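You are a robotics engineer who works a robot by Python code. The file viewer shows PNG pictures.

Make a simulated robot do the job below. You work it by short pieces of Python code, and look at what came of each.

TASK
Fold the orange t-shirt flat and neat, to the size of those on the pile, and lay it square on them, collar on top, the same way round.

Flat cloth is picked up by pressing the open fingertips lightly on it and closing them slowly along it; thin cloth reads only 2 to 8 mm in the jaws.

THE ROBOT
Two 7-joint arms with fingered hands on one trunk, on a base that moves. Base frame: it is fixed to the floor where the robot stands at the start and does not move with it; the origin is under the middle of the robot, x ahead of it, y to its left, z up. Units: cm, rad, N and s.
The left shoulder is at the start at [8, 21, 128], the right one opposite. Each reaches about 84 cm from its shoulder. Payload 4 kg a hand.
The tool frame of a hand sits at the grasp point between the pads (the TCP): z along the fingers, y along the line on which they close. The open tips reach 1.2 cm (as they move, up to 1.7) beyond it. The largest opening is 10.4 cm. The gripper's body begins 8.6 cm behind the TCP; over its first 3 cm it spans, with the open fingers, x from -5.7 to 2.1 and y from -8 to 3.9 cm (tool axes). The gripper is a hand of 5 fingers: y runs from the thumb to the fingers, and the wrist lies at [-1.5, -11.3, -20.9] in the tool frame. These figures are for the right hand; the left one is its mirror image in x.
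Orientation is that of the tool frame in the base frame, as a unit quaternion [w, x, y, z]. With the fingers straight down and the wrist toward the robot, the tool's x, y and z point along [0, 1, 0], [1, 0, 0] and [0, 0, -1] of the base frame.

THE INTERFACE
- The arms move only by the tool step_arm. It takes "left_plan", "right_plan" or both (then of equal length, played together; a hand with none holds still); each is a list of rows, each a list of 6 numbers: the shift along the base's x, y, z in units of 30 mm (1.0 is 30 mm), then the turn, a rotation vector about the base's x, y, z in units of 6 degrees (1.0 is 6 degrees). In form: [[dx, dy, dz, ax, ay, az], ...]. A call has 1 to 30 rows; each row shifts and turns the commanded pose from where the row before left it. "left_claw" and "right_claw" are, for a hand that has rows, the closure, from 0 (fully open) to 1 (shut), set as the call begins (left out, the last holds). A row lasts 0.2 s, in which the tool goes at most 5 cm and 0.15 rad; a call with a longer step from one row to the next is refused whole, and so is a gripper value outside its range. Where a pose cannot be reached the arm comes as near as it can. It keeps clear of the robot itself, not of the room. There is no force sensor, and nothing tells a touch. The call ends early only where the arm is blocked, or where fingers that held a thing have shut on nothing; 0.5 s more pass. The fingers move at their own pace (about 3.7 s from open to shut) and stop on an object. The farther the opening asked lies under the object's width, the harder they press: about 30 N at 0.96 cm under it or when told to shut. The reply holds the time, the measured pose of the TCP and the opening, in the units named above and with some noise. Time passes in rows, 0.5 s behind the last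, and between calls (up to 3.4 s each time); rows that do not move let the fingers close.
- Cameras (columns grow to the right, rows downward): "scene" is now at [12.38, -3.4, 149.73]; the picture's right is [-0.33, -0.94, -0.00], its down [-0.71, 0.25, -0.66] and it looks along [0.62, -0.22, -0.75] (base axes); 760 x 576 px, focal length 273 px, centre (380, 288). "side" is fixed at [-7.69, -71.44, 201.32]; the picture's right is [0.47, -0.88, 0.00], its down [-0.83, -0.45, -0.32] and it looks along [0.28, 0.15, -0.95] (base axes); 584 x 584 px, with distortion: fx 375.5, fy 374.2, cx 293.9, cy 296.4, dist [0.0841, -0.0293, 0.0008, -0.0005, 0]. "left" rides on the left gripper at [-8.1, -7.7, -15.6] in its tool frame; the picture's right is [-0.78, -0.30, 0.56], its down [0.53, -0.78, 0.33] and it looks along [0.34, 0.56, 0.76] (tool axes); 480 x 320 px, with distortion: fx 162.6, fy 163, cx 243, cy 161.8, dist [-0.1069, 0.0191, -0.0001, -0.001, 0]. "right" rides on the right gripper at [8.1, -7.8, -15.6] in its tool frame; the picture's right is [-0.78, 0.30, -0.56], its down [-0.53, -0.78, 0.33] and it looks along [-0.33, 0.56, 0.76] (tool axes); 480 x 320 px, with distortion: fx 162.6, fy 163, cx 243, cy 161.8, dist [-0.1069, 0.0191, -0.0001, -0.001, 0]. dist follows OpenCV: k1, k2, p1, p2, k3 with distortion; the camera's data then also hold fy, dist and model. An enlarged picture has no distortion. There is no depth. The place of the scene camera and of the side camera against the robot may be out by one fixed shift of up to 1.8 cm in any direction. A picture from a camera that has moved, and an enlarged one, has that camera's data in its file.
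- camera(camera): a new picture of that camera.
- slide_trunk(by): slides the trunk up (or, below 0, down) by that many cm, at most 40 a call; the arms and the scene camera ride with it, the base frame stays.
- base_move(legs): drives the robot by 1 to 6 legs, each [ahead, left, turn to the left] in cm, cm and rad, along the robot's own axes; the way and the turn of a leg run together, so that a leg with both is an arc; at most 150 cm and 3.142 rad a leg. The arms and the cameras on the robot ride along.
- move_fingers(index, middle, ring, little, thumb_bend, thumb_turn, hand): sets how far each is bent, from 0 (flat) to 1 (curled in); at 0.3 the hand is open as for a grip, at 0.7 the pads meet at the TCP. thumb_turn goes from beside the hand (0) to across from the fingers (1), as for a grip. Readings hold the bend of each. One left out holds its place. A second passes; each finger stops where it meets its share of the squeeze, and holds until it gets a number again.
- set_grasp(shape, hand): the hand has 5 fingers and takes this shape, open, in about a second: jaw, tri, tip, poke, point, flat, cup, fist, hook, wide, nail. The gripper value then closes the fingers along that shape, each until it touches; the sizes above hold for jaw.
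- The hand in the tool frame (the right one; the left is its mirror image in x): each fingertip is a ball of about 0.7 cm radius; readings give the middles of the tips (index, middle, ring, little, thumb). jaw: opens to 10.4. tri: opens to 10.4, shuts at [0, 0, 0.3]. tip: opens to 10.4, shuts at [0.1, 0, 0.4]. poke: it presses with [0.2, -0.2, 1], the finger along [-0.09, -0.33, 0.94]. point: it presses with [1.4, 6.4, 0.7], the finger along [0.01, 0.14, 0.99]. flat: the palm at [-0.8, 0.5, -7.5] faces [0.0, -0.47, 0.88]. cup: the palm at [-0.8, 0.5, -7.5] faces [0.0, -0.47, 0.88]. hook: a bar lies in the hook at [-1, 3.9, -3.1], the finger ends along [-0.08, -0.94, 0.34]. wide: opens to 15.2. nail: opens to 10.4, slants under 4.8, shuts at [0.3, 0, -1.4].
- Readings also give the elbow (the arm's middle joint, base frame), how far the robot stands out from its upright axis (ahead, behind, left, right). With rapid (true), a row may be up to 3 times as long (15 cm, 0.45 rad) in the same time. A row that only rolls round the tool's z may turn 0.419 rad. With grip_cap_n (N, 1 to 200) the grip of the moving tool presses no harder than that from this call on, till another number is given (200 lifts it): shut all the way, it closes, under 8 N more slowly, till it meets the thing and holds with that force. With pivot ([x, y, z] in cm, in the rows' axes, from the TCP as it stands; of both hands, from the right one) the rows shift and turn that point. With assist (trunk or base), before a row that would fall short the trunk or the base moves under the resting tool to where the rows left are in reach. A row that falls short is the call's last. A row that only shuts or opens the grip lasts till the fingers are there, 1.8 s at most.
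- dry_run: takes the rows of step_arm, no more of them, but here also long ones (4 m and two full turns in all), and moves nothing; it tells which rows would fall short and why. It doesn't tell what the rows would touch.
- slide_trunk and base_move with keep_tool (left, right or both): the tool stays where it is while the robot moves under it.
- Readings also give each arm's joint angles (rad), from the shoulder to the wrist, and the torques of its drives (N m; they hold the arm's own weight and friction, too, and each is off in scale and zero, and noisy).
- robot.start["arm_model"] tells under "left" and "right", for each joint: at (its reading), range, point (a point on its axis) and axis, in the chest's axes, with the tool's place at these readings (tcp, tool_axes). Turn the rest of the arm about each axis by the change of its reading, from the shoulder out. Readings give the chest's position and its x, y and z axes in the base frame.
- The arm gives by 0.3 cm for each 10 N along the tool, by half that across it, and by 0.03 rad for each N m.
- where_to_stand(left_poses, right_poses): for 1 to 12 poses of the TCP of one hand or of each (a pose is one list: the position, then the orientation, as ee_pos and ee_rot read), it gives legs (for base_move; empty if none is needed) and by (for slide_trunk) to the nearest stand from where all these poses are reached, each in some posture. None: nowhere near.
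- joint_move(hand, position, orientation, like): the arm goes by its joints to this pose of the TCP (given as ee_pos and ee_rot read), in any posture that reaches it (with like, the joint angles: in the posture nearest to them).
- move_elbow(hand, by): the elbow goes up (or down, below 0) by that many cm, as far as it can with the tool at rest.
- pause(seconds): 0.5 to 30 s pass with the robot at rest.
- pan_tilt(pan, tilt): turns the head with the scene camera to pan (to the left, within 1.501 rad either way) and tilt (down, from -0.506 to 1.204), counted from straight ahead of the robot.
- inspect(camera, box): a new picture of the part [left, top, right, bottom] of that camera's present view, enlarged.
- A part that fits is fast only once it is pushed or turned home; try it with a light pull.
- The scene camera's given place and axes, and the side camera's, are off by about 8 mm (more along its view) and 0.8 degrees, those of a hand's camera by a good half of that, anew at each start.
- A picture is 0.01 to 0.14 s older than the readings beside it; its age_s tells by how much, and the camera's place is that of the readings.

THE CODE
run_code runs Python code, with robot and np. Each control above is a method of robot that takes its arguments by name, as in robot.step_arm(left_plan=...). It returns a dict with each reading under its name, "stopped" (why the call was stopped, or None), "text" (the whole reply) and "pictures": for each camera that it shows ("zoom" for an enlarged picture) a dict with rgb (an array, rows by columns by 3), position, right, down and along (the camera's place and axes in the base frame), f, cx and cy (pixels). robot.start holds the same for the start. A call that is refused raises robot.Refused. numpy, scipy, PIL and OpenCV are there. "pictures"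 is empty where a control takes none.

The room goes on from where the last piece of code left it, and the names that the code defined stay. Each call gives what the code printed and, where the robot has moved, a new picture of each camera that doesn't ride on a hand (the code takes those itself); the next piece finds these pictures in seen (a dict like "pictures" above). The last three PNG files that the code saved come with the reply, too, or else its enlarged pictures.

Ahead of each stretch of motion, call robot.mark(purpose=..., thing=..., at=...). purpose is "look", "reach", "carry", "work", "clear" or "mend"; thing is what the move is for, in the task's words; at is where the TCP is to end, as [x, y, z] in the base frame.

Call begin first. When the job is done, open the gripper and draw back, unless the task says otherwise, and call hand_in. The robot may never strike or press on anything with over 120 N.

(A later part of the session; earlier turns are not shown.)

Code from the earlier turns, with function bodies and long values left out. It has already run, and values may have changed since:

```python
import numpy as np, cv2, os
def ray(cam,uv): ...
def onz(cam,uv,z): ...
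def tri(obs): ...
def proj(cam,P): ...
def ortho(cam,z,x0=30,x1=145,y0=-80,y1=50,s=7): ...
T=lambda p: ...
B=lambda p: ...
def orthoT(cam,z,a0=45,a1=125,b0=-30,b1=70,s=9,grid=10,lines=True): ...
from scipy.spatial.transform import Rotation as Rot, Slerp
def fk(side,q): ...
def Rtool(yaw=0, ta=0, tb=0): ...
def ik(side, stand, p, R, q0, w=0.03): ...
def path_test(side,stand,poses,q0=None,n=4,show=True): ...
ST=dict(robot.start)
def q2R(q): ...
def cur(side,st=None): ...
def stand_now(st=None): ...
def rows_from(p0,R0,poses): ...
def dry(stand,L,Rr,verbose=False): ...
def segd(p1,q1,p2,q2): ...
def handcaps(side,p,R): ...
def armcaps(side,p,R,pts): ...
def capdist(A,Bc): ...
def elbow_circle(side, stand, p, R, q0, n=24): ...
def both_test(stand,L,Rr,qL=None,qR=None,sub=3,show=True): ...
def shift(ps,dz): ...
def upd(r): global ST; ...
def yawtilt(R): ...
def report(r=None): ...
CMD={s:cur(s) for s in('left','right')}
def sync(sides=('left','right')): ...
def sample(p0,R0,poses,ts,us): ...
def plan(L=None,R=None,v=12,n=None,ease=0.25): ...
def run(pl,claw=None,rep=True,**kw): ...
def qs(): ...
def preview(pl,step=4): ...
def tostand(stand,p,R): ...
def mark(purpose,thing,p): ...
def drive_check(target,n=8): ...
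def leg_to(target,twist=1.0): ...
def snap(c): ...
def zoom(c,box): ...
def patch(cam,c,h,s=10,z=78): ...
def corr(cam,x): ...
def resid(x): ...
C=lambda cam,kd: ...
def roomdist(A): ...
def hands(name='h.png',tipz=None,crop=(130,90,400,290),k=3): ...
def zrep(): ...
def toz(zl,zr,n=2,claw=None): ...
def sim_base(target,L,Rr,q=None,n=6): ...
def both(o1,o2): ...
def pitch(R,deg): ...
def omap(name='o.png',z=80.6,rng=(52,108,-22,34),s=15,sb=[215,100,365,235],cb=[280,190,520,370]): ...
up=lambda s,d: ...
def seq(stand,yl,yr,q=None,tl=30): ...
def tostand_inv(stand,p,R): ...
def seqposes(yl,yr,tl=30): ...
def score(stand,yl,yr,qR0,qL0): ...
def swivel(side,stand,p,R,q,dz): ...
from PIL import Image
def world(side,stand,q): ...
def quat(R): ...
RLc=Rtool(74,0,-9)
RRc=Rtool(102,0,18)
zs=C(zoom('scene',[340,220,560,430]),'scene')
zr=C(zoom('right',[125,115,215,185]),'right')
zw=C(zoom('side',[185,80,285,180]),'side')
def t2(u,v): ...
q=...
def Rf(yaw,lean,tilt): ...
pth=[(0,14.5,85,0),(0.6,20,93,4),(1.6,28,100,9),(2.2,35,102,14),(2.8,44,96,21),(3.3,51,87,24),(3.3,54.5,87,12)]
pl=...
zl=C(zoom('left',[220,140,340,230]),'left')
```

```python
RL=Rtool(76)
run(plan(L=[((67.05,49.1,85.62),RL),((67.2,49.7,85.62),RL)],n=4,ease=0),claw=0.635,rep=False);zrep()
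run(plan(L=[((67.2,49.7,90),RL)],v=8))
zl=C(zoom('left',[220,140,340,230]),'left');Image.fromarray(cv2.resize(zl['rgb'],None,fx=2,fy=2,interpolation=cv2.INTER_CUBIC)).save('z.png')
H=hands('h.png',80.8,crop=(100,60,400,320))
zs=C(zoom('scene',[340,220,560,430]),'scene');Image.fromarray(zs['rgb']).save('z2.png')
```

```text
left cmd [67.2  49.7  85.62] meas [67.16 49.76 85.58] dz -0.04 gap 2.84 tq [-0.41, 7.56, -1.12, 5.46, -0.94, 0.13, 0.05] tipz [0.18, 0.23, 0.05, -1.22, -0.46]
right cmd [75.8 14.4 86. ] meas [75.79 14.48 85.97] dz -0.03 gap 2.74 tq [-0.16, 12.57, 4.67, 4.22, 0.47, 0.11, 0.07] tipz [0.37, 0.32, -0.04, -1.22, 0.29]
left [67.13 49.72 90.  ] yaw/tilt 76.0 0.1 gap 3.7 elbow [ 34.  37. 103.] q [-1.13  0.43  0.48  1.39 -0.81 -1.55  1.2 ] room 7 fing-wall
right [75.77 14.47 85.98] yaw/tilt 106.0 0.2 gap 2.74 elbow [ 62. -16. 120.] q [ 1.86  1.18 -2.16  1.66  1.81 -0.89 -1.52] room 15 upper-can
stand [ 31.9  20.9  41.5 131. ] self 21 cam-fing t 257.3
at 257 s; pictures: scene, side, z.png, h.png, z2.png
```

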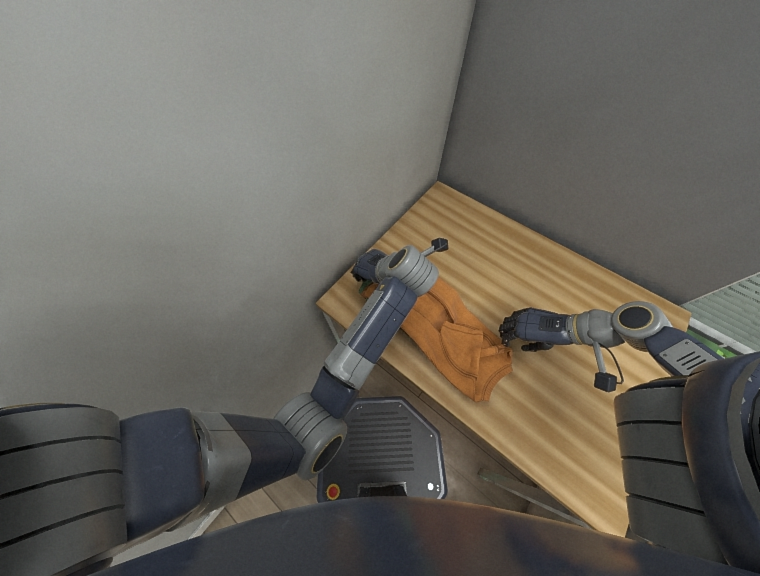

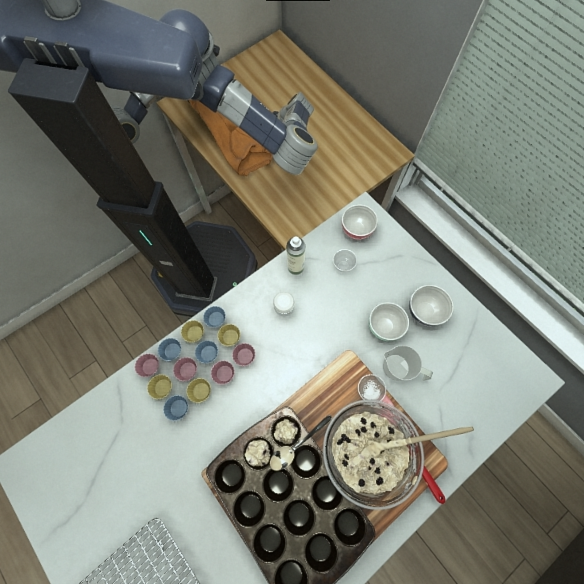

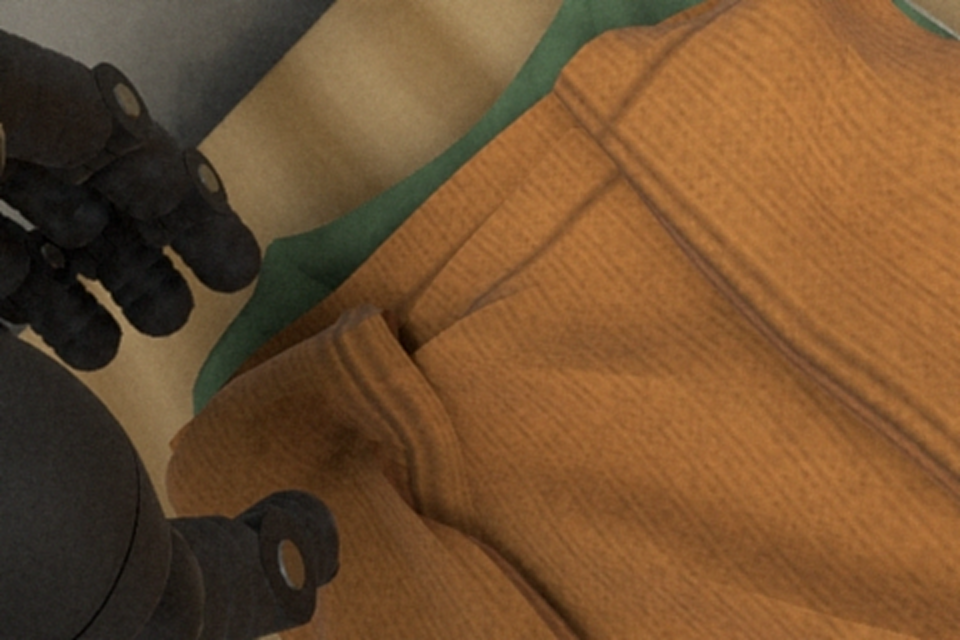

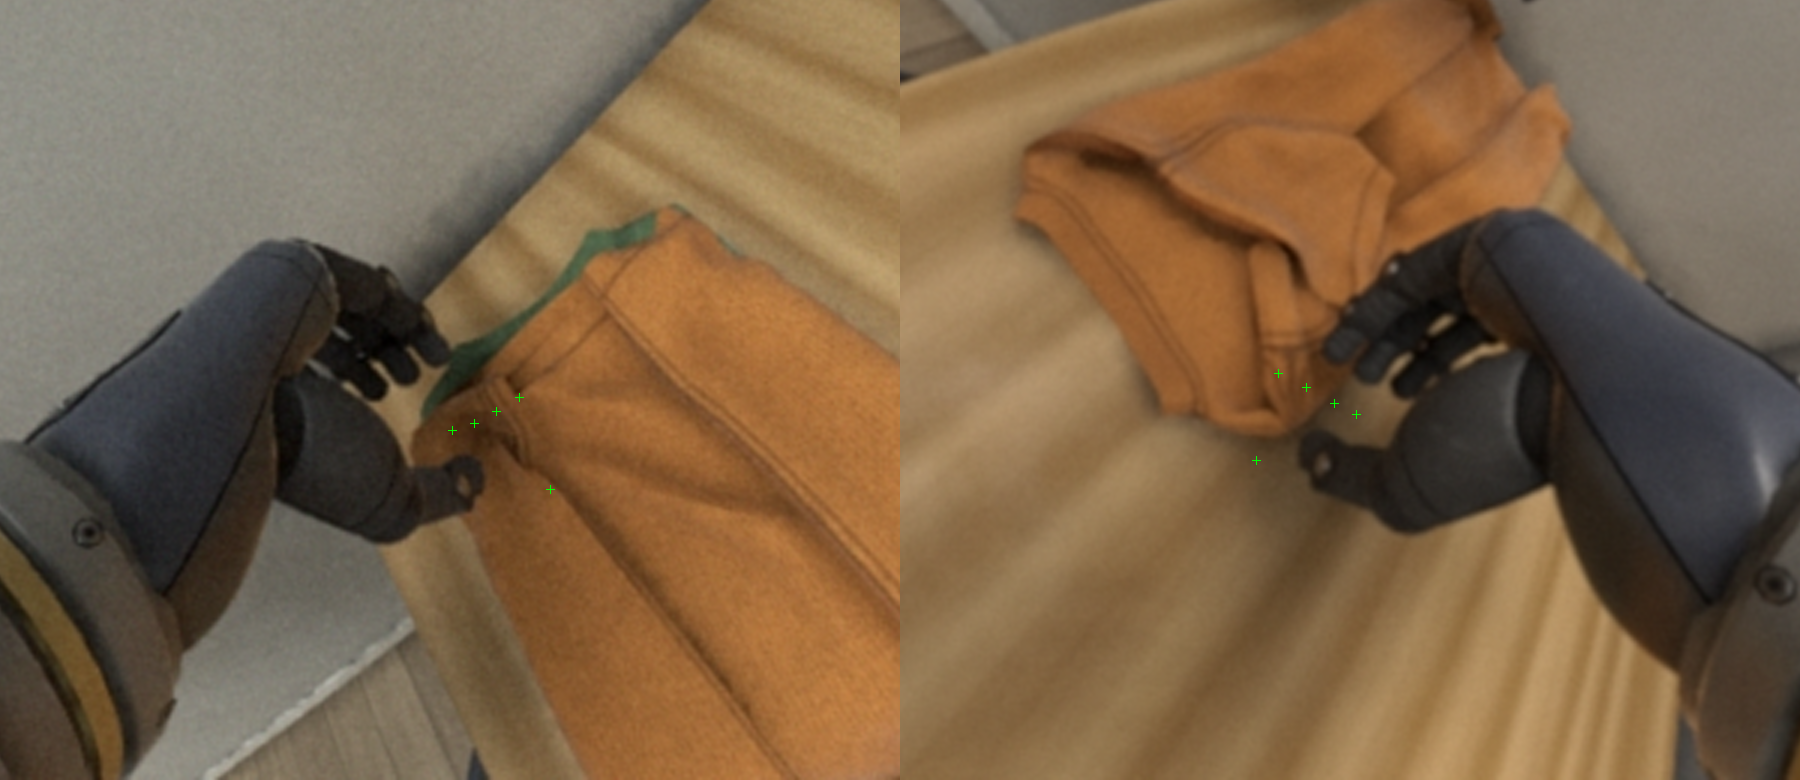

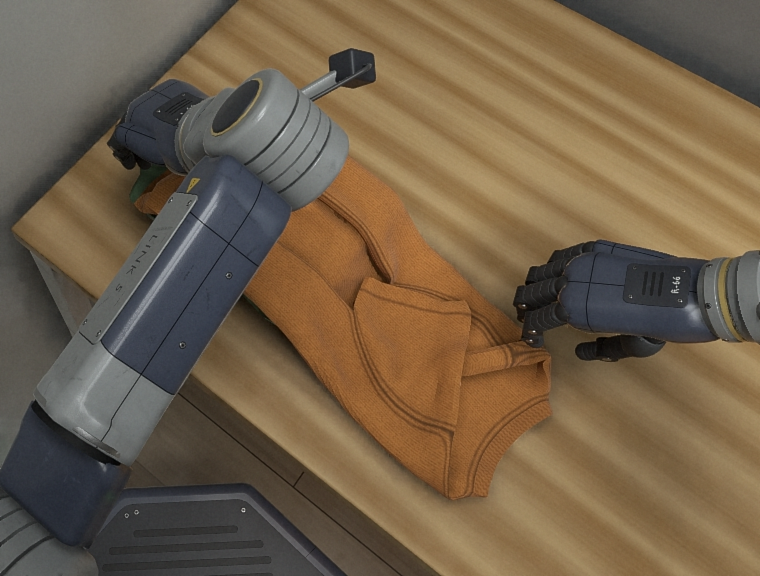

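```python
zw=C(zoom('side',[185,80,285,180]),'side')
Image.fromarray(np.hstack([orthoT(H['left'],84.0,57,87,35,62,24,5),orthoT(H['right'],80.8,55,85,5,35,24,5),orthoT(zs,80.7,55,85,5,35,24,5)])).save('o.png')
zs2=C(zoom('scene',[345,250,425,330]),'scene');Image.fromarray(zs2['rgb']).save('z2.png')
zr=C(zoom('right',[240,40,350,140]),'right');Image.fromarray(cv2.resize(zr['rgb'],None,fx=2,fy=2,interpolation=cv2.INTER_CUBIC)).save('z.png')
```

```text
at 257 s; pictures: z2.png, z.png
```

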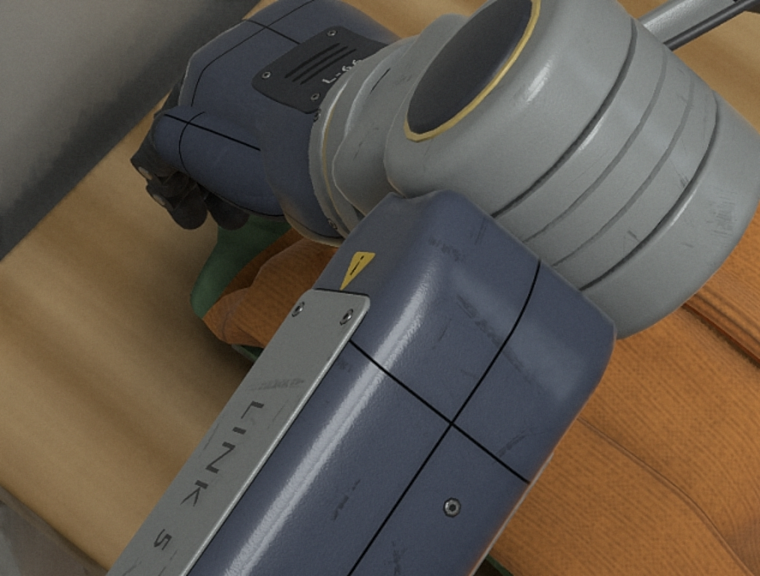

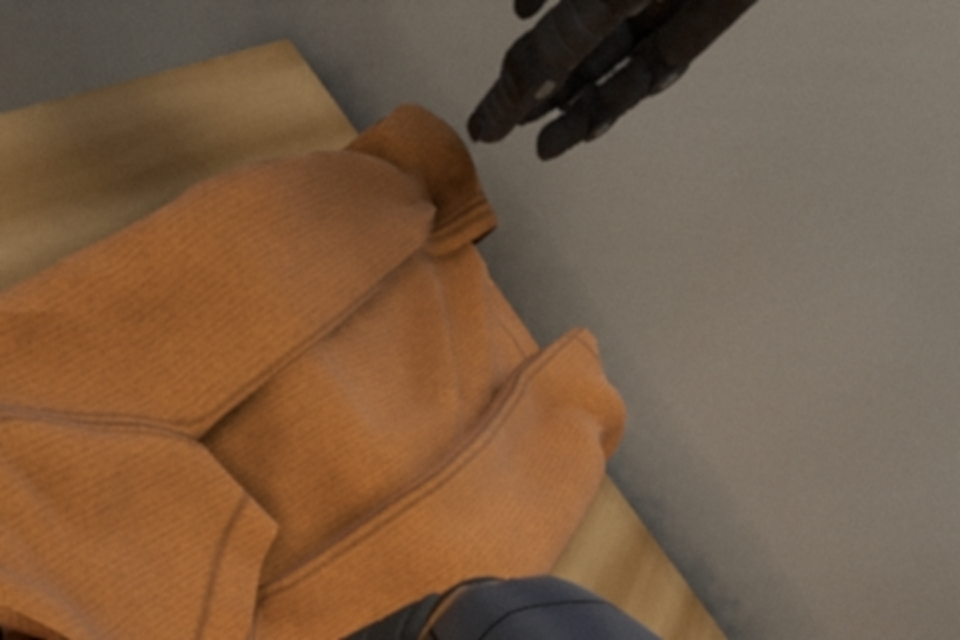

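View /tmp/o.png

```text
The path /tmp/o.png does not exist. Please provide a valid path.
```

```python
import os;print(os.getcwd())
Image.open('o.png').save('o2.png')
for n,u,v in (('flap corner',(382,316),(495,225)),('crumple',(420,510),(432,210)),('far flap corner',(553,95),(585,330))):
    p,res=tri([(zl,(u[0]/2,u[1]/2)),(zr,(v[0]/2,v[1]/2))]);print(n,T(p).round(1),np.round(res,2))
print(T(zr['position']))
for z in (85,86,87,88): print(z,T(onz(zr,(410/2,103/2),z)[0]).round(1),T(onz(zr,(310/2,152/2),z)[0]).round(1))
```

```text
/workdir/runs/start0
flap corner [69.5 50.7 86.6] [0.09 0.09]
crumple [67.4 47.5 86. ] [0.19 0.19]
far flap corner [75.2 51.4 86.9] [0.18 0.18]
[ 69.90052485   4.88380708 101.05620102]
85 [62.5 56.1 85. ] [62.6 44.1 85. ]
86 [63.  52.9 86. ] [63.1 41.7 86. ]
87 [63.4 49.7 87. ] [63.5 39.3 87. ]
88 [63.9 46.5 88. ] [64.  36.8 88. ]
at 257 s; pictures: none, as the robot has not moved
```

```python
Image.fromarray(np.hstack([orthoT(H['left'],84.0,57,87,35,62,22,5),orthoT(H['right'],80.8,55,85,5,35,22,5),orthoT(zs,80.7,55,85,5,35,22,5)])).save('o3.png')
```

```text
at 257 s; pictures: o3.png
```

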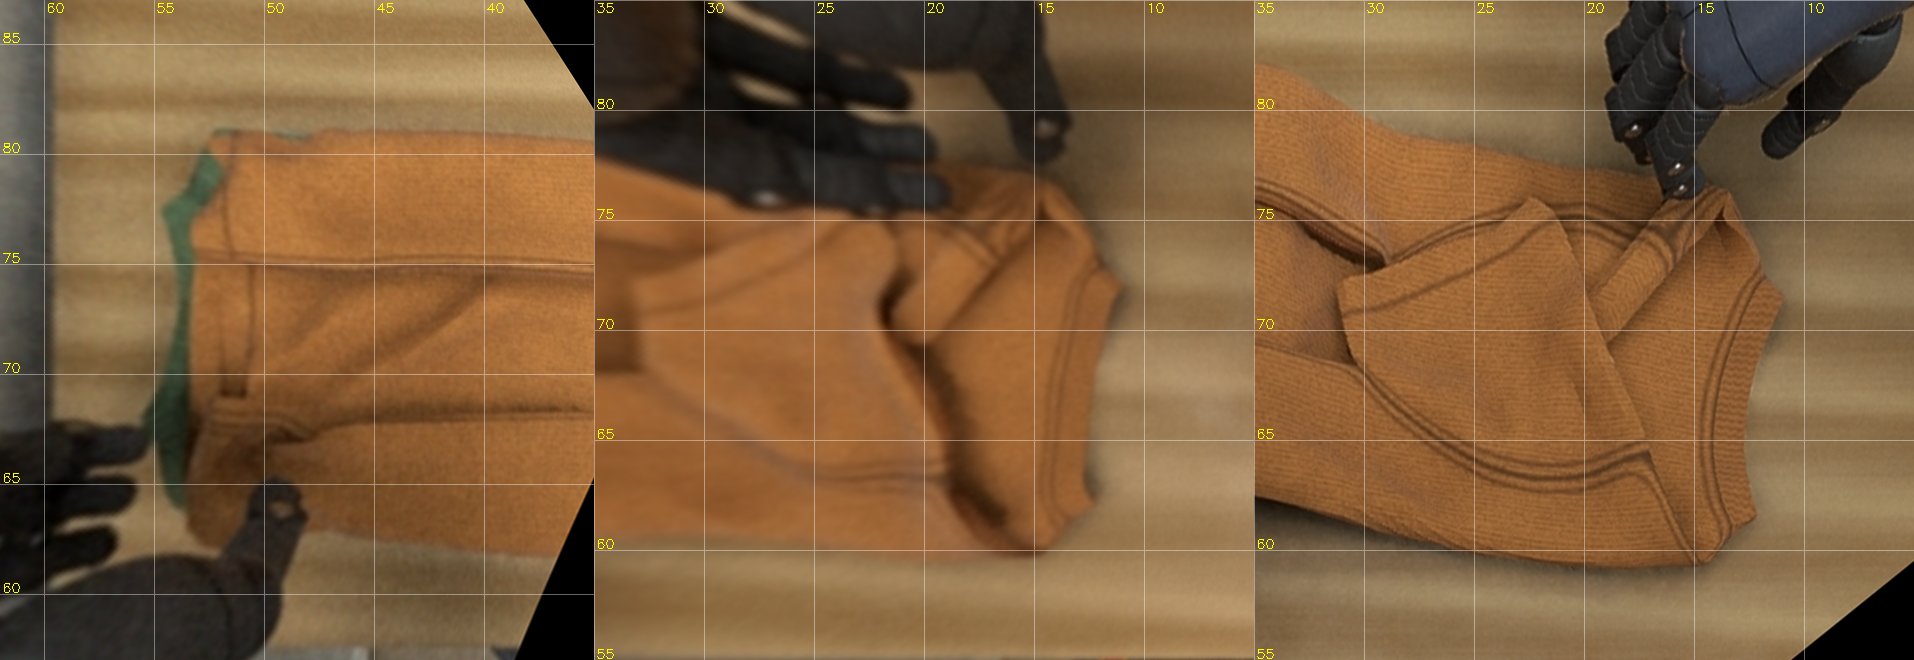

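```python
RLs=pitch(Rtool(64),-3);RRs=pitch(Rtool(106),-4)
pl=plan(L=[((66,44,92),Rtool(72)),((63,30,91),Rtool(62)),((61.5,19,88.5),Rtool(54)),((61.3,16,87),Rtool(52))],
        R=[((75.8,14.6,85.9),Rtool(106)),((75.7,15.2,85.3),RRs),((75.55,15.7,84.6),RRs),((75.5,15.9,84),RRs)],v=16)
preview(pl,3)
mark('reach','shoulders of the orange t-shirt',(62.3,15.5,81.3))
run(pl,claw={'left':0.745,'right':None})
H=hands('h.png',80.8,crop=(100,30,400,290))
zs=C(zoom('scene',[345,235,465,345]),'scene');Image.fromarray(zs['rgb']).save('z2.png')
zr=C(zoom('right',[240,40,350,140]),'right');zl=C(zoom('left',[100,40,240,150]),'left')
Image.fromarray(np.hstack([cv2.resize(z['rgb'],None,fx=2,fy=2,interpolation=cv2.INTER_CUBIC) for z in (zl,zr)])).save('z.png')
```

```text
L [66. 46. 92.] e0.0 elb [ 33.  36. 103.] 11 fing-wall | R [76. 15. 86.] e0.0 elb [ 63. -16. 122.] 17 upper-can | self 19 cam-palm q6 -1.6 -0.8
L [65. 37. 92.] e0.0 elb [ 31.  35. 103.] 17 upper-wall | R [76. 15. 86.] e0.0 elb [ 63. -16. 121.] 17 upper-can | self 14 cam-palm q6 -1.7 -0.8
L [63. 28. 91.] e0.0 elb [ 31.  33. 103.] 17 upper-wall | R [76. 15. 85.] e0.0 elb [ 63. -15. 121.] 16 upper-can | self 9 cam-cam q6 -1.8 -0.8
L [62. 19. 89.] e0.0 elb [ 31.  30. 104.] 17 upper-wall | R [76. 16. 85.] e0.0 elb [ 63. -15. 121.] 16 upper-can | self 3 cam-cam q6 -1.7 -0.8
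L [61. 16. 87.] e0.0 elb [ 32.  29. 105.] 17 upper-wall | R [76. 16. 84.] e0.0 elb [ 63. -15. 120.] 16 upper-can | self 2 cam-cam q6 -1.7 -0.8
15 rows: every row is in reach
left [61.27 16.03 86.96] yaw/tilt 51.8 0.1 gap 2.77 elbow [ 32.  30. 105.] q [-1.68  0.58  0.16  1.04 -0.73 -1.7   1.67] room 17 upper-wall
right [75.44 15.96 84.  ] yaw/tilt 106.0 3.9 gap 2.74 elbow [ 63. -15. 119.] q [ 1.84  1.12 -2.19  1.57  1.91 -0.86 -1.63] room 15 upper-can
stand [ 31.9  20.9  41.5 131. ] self 2 cam-cam t 260.8
at 261 s; pictures: scene, side, h.png, z2.png, z.png
```

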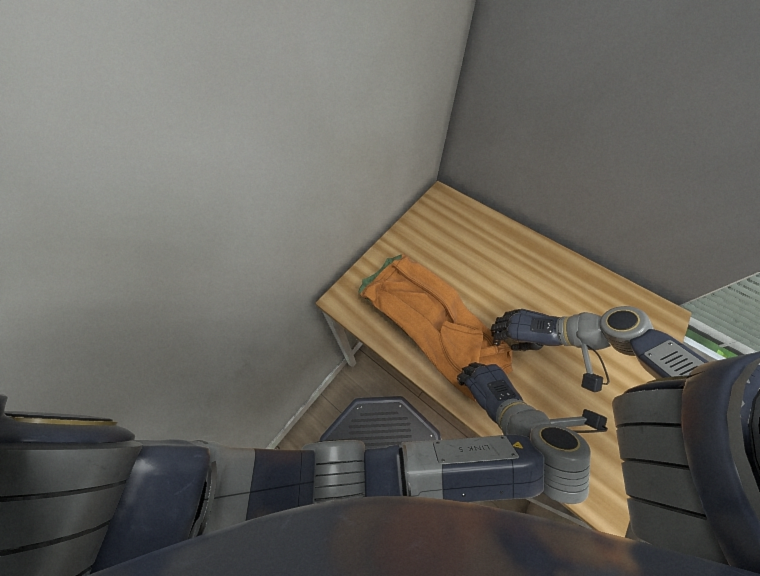

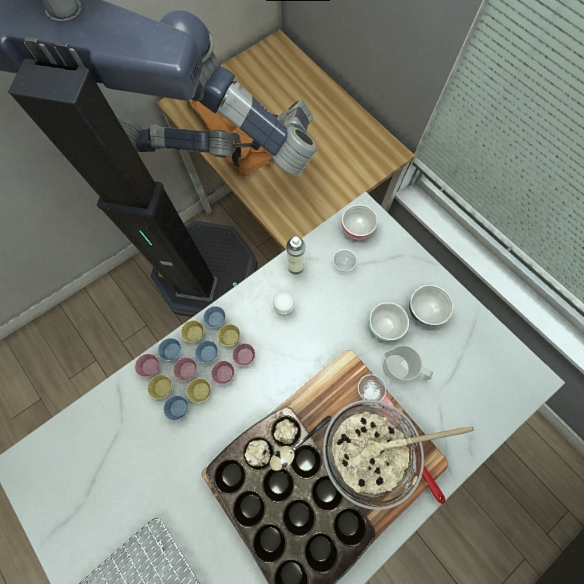

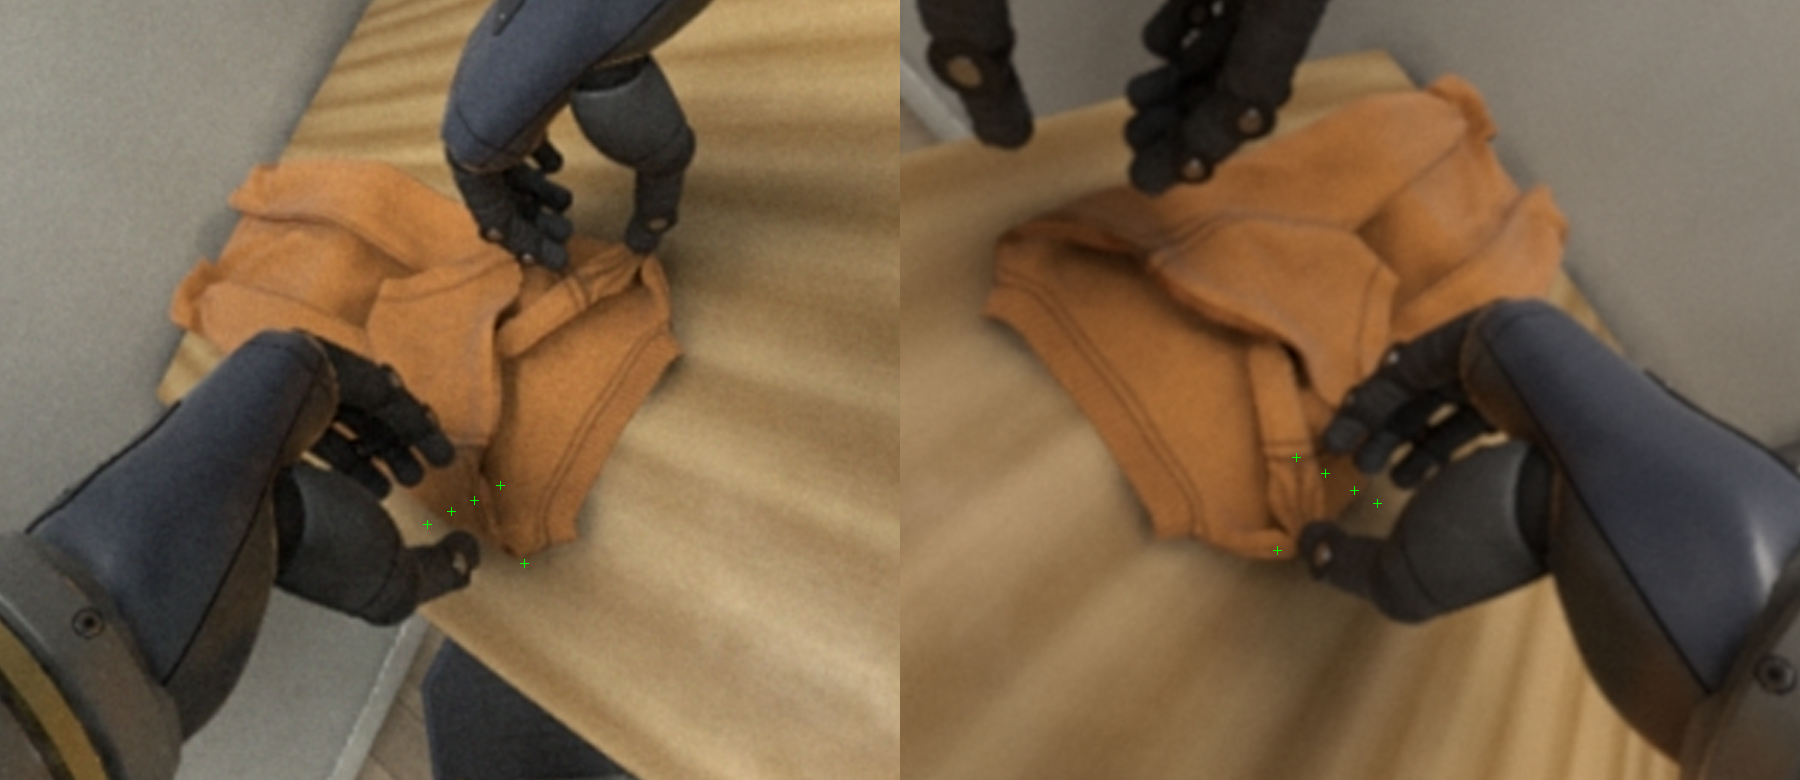

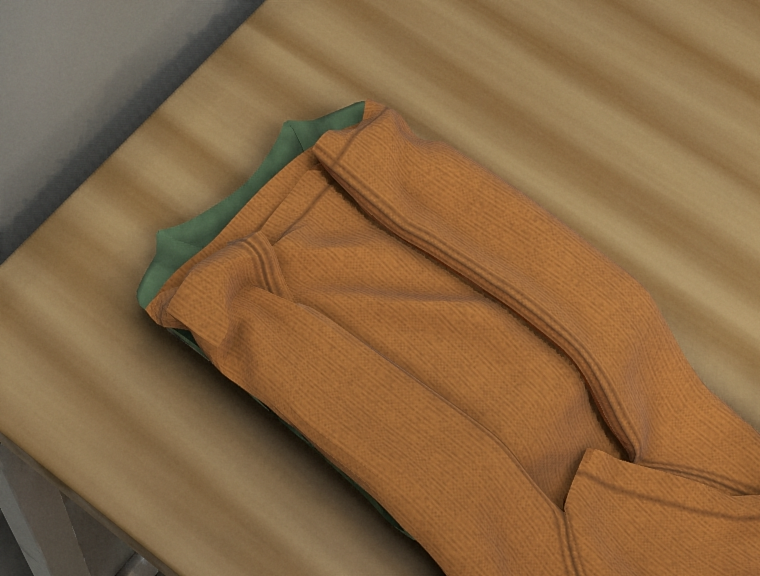

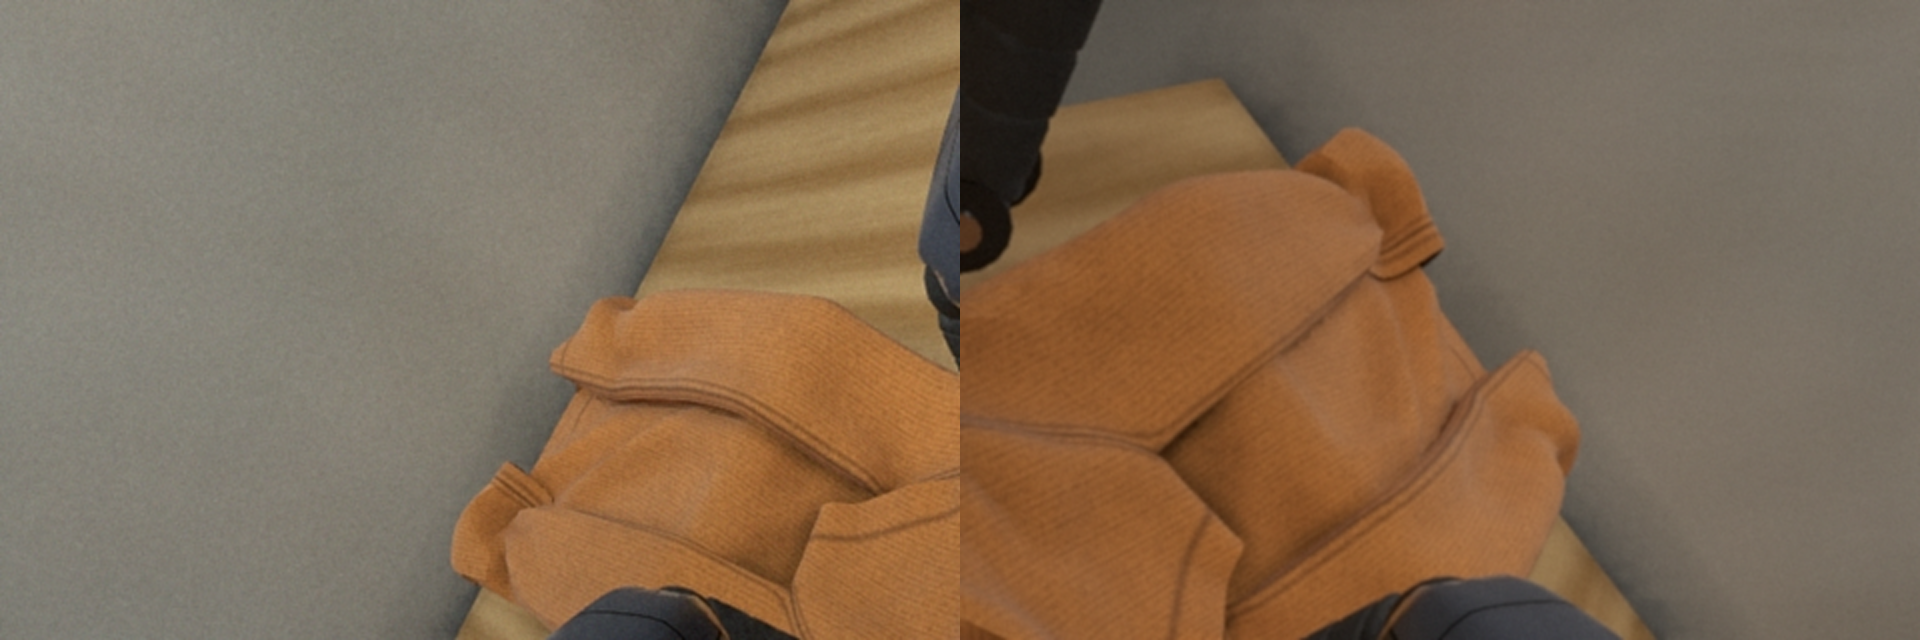

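```python
run(plan(R=[((75.45,15.95,82.5),RRs),((75.45,15.95,81.4),RRs)],v=4),rep=False);zrep();print(ST['right_fingertips'])
mark('work','shoulders of the orange t-shirt',(75.45,15.95,81.4))
run({'right':[CMD['right']]*7},claw=1.0,rep=False);zrep();print(ST['right_fingertips'])
RRl=Rtool(106,0,16)
run(plan(R=[((75.5,15.8,83),pitch(Rtool(106,0,4),-3)),((75.7,15.6,84.5),RRl)],v=7));print(ST['right_fingertips'])
H=hands('h.png',80.8,crop=(100,30,400,290))
zr=C(zoom('right',[170,150,290,250]),'right');zl=C(zoom('left',[250,70,350,160]),'left')
Image.fromarray(np.hstack([cv2.resize(z['rgb'],None,fx=2,fy=2,interpolation=cv2.INTER_CUBIC) for z in (zl,zr)])).save('z.png')
```

```text
left cmd [61.3 16.  87. ] meas [61.23 16.01 86.99] dz -0.01 gap 2.77 tq [-0.38, 10.35, -0.5, 5.02, -0.91, -0.11, 0.05] tipz [0.43, 0.34, 0.08, -1.19, 0.29]
right cmd [75.45 15.95 81.4 ] meas [75.44 16.07 81.52] dz 0.12 gap 2.77 tq [-0.07, 11.08, 3.72, 3.26, 0.27, -0.14, 0.0] tipz [0.37, 0.32, -0.04, -1.22, 0.29]
[[0.61, 1.98, 0.37], [-1.03, 2.09, 0.32], [-2.77, 2.13, -0.04], [-4.23, 2.27, -1.22], [-0.01, -2.19, 0.29]]
left cmd [61.3 16.  87. ] meas [61.21 16.01 86.98] dz -0.02 gap 2.77 tq [-0.4, 10.72, -0.54, 5.09, -0.95, -0.18, 0.0] tipz [0.43, 0.34, 0.08, -1.19, 0.29]
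right cmd [75.45 15.95 81.4 ] meas [75.46 16.1  81.6 ] dz 0.20 gap 0.0 tq [-0.23, 11.68, 2.48, 2.81, 0.1, -0.06, 0.02] tipz [0.6, 0.25, 0.07, -1.21, 0.43]
[[0.74, 0.72, 0.6], [-1.18, -0.08, 0.25], [-2.8, -0.02, 0.07], [-4.16, 0.04, -1.21], [0.19, -0.67, 0.43]]
left [61.24 16.02 86.98] yaw/tilt 51.9 0.1 gap 2.77 elbow [ 32.  30. 105.] q [-1.68  0.58  0.16  1.04 -0.73 -1.7   1.67] room 17 upper-wall
right [75.69 15.73 84.48] yaw/tilt 105.5 16.0 gap 0.0 elbow [ 67. -13. 119.] q [ 1.64  1.13 -2.12  1.37  2.06 -1.09 -1.54] room 20 upper-can
stand [ 31.9  20.9  41.5 131. ] self 6 cam-cam t 267.2
[[0.74, 0.72, 0.6], [-1.18, -0.08, 0.25], [-2.8, -0.02, 0.07], [-4.16, 0.04, -1.21], [0.19, -0.67, 0.43]]
at 267 s; pictures: scene, side, h.png, z.png
```

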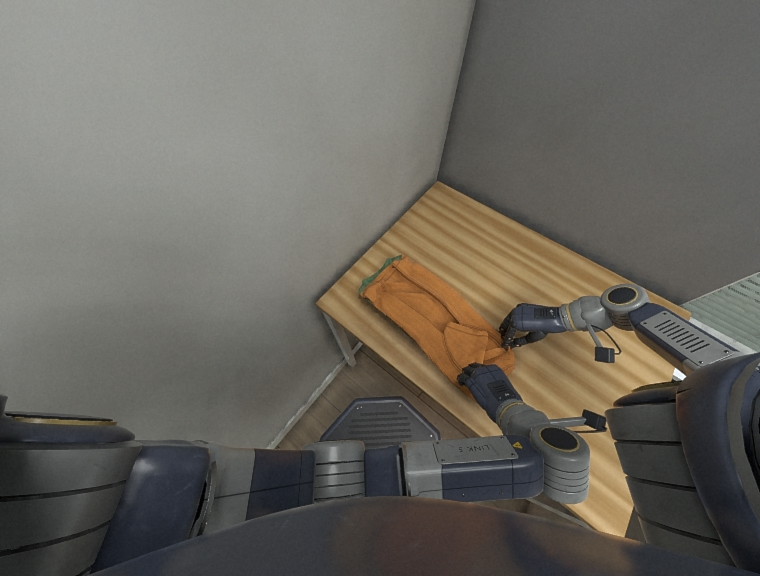

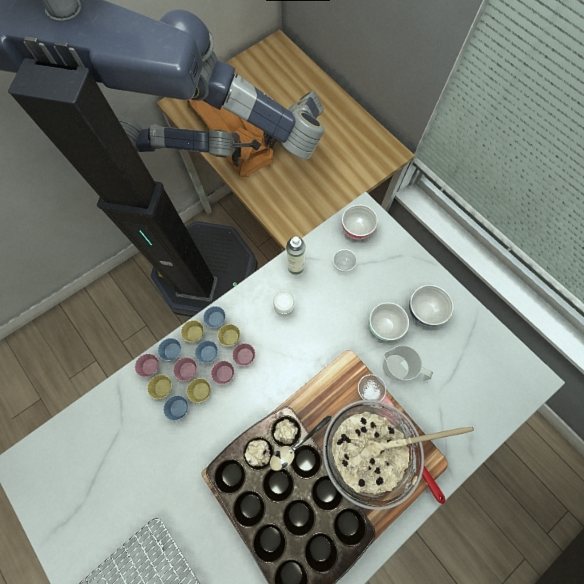

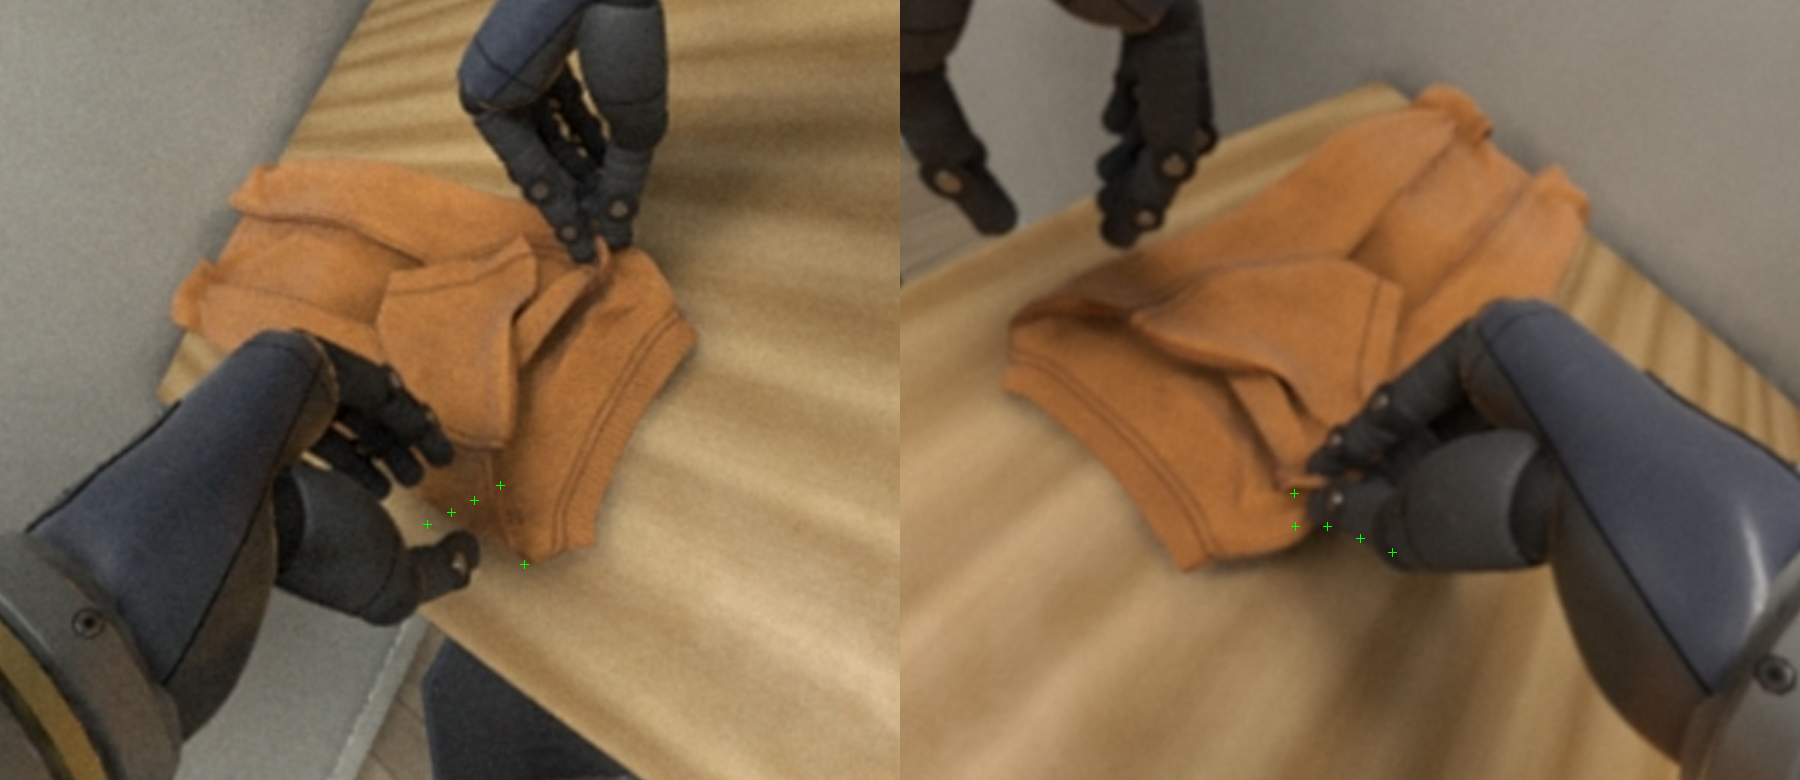

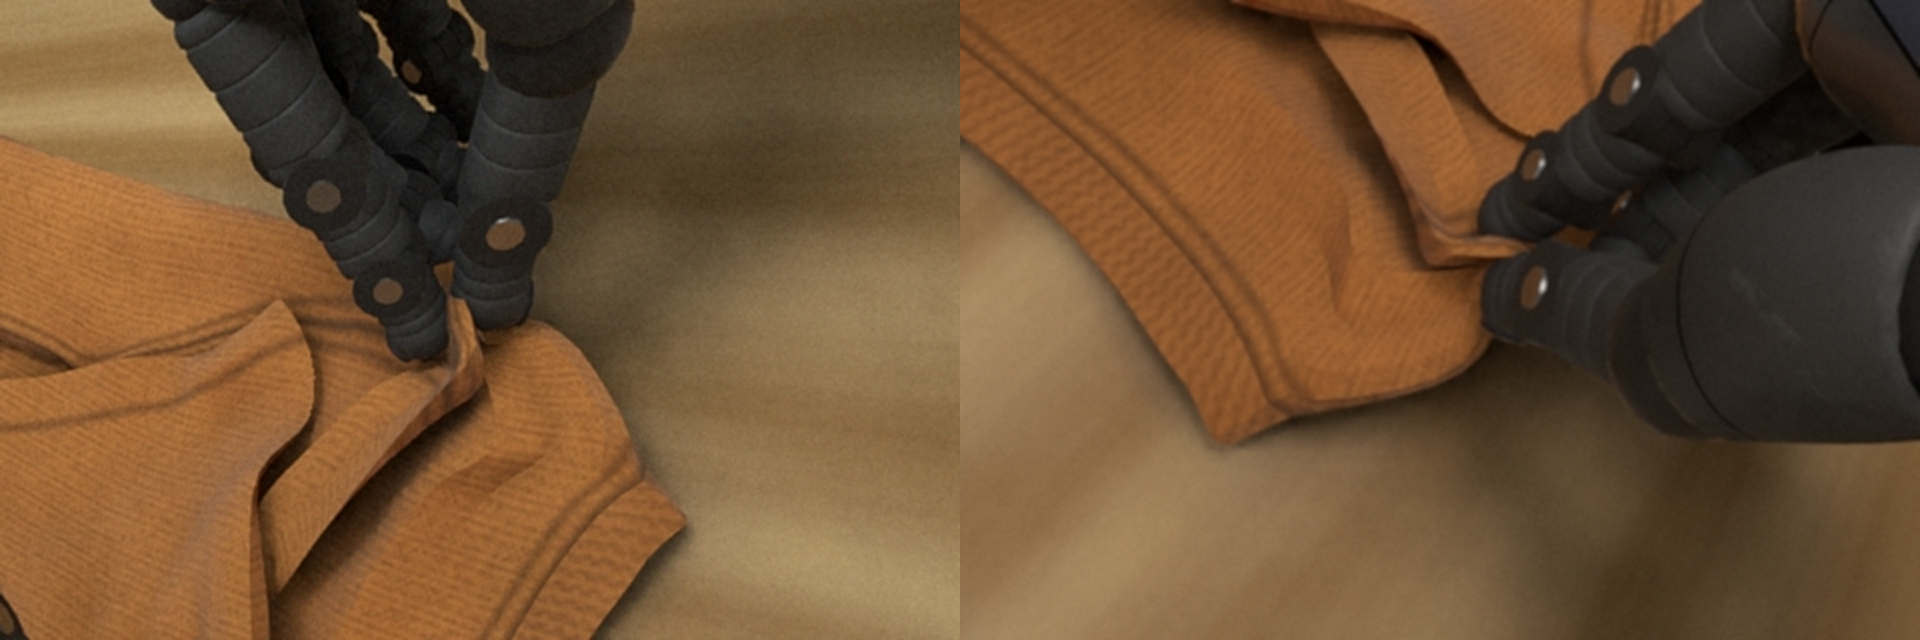

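```python
zl=C(zoom('left',[215,140,335,240]),'left');zr=C(zoom('right',[110,90,230,190]),'right')
Image.fromarray(np.hstack([cv2.resize(z['rgb'],None,fx=2,fy=2,interpolation=cv2.INTER_CUBIC) for z in (zl,zr)])).save('z.png')
Image.fromarray(np.hstack([orthoT(H[c],80.8,55,82,5,32,30,5) for c in H])).save('o.png')
zs=C(zoom('scene',[345,235,465,345]),'scene');Image.fromarray(zs['rgb']).save('z2.png')
```

```text
at 267 s; pictures: z.png, o.png, z2.png
```

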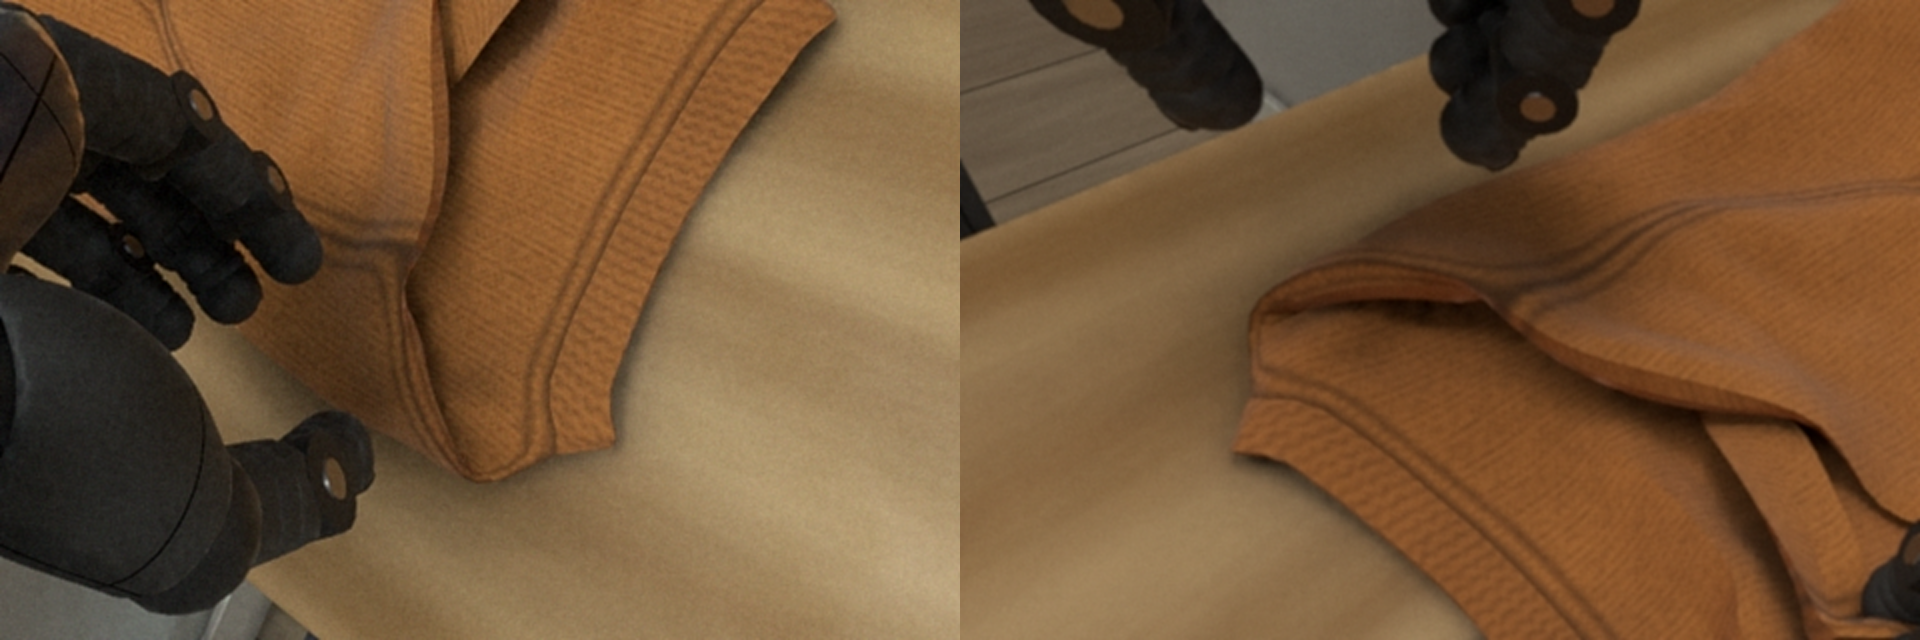

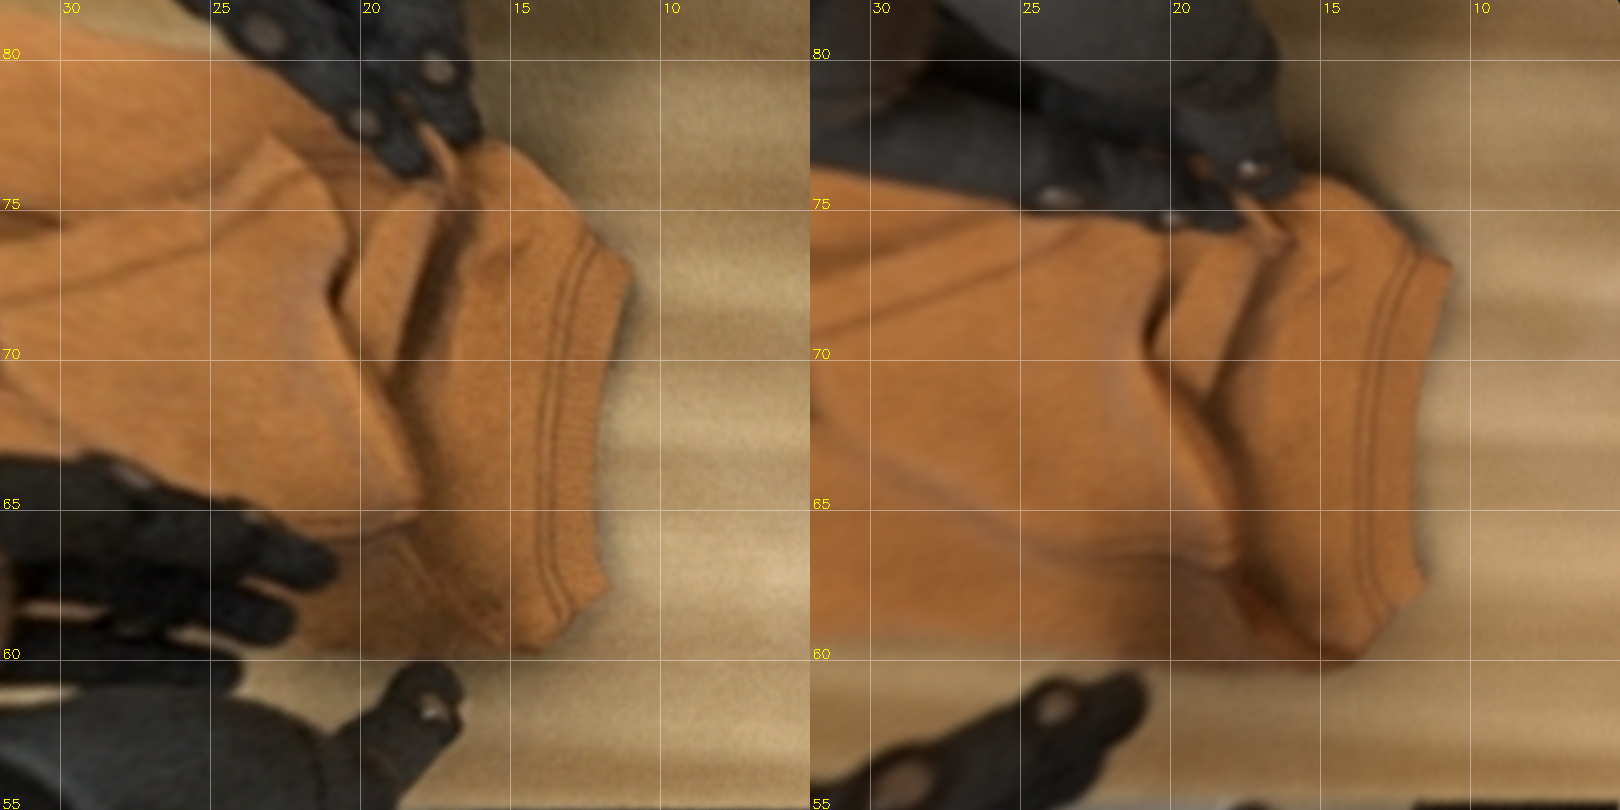

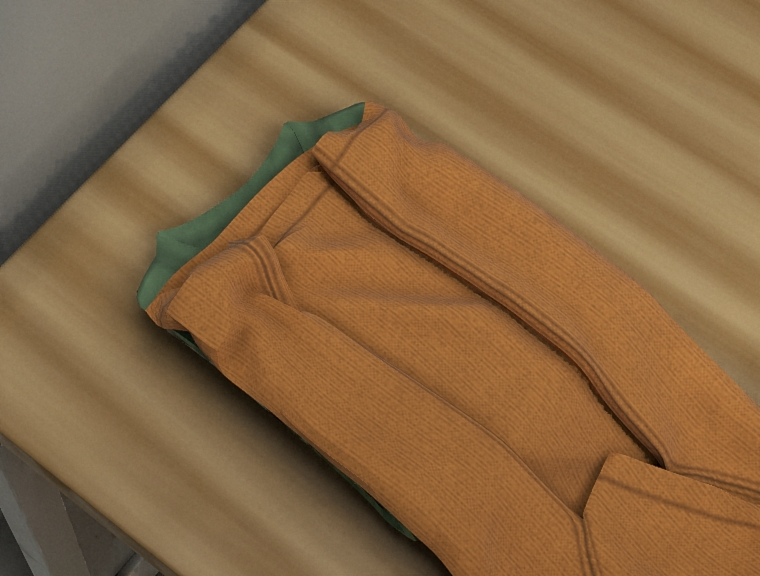

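```python
RLs=Rtool(74)
pl=plan(L=[((62.0,16.0,86),Rtool(66)),((62.45,16.0,84.2),RLs),((62.45,16.0,81.35),RLs)],v=7)
preview(pl,3)
mark('reach','shoulders of the orange t-shirt',(62.45,16,81.35))
run(pl);zrep();print(ST['left_fingertips'])
zl=C(zoom('left',[215,140,335,240]),'left');zr=C(zoom('right',[110,90,230,190]),'right')
Image.fromarray(np.hstack([cv2.resize(z['rgb'],None,fx=2,fy=2,interpolation=cv2.INTER_CUBIC) for z in (zl,zr)])).save('z.png')
```

```text
L [62. 16. 87.] e0.0 elb [ 33.  29. 106.] 17 upper-wall | R [76. 16. 84.] e0.0 elb [ 67. -12. 119.] 20 upper-can | self 5 cam-cam q6 -1.7 -1.1
L [62. 16. 86.] e0.0 elb [ 34.  27. 107.] 17 upper-wall | R [76. 16. 84.] e0.0 elb [ 67. -12. 119.] 20 upper-can | self 3 cam-cam q6 -1.7 -1.1
L [62. 16. 84.] e0.0 elb [ 36.  26. 109.] 17 upper-wall | R [76. 16. 84.] e0.0 elb [ 67. -12. 119.] 20 upper-can | self 1 cam-cam q6 -1.7 -1.1
L [62. 16. 81.] e0.0 elb [ 37.  26. 109.] 17 upper-wall | R [76. 16. 84.] e0.0 elb [ 67. -12. 119.] 20 upper-can | self 2 cam-cam q6 -1.6 -1.1
12 rows: every row is in reach
left [62.39 16.02 81.45] yaw/tilt 73.9 0.4 gap 2.74 elbow [ 37.  26. 109.] q [-1.61  0.81  0.23  0.49 -0.74 -1.63  2.14] room 17 upper-wall
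right [75.66 15.71 84.47] yaw/tilt 105.5 15.8 gap 0.0 elbow [ 67. -13. 119.] q [ 1.64  1.13 -2.12  1.37  2.06 -1.09 -1.54] room 20 upper-can
stand [ 31.9  20.9  41.5 131. ] self 2 cam-cam t 270.0
left cmd [62.45 16.   81.35] meas [62.39 16.02 81.45] dz 0.10 gap 2.74 tq [-0.55, 11.66, -0.57, 3.73, -0.43, -0.1, 0.03] tipz [0.38, 0.44, 0.08, -1.19, 0.29]
right cmd [75.7 15.6 84.5] meas [75.66 15.71 84.47] dz -0.03 gap 0.0 tq [-0.23, 13.45, 4.79, 2.96, 0.58, -0.27, 0.01] tipz [0.6, 0.25, 0.07, -1.21, 0.43]
[[-0.62, 2.0, 0.38], [1.1, 1.98, 0.44], [2.62, 2.14, 0.08], [4.28, 2.2, -1.19], [-0.12, -2.07, 0.29]]
at 270 s; pictures: scene, side, z.png
```

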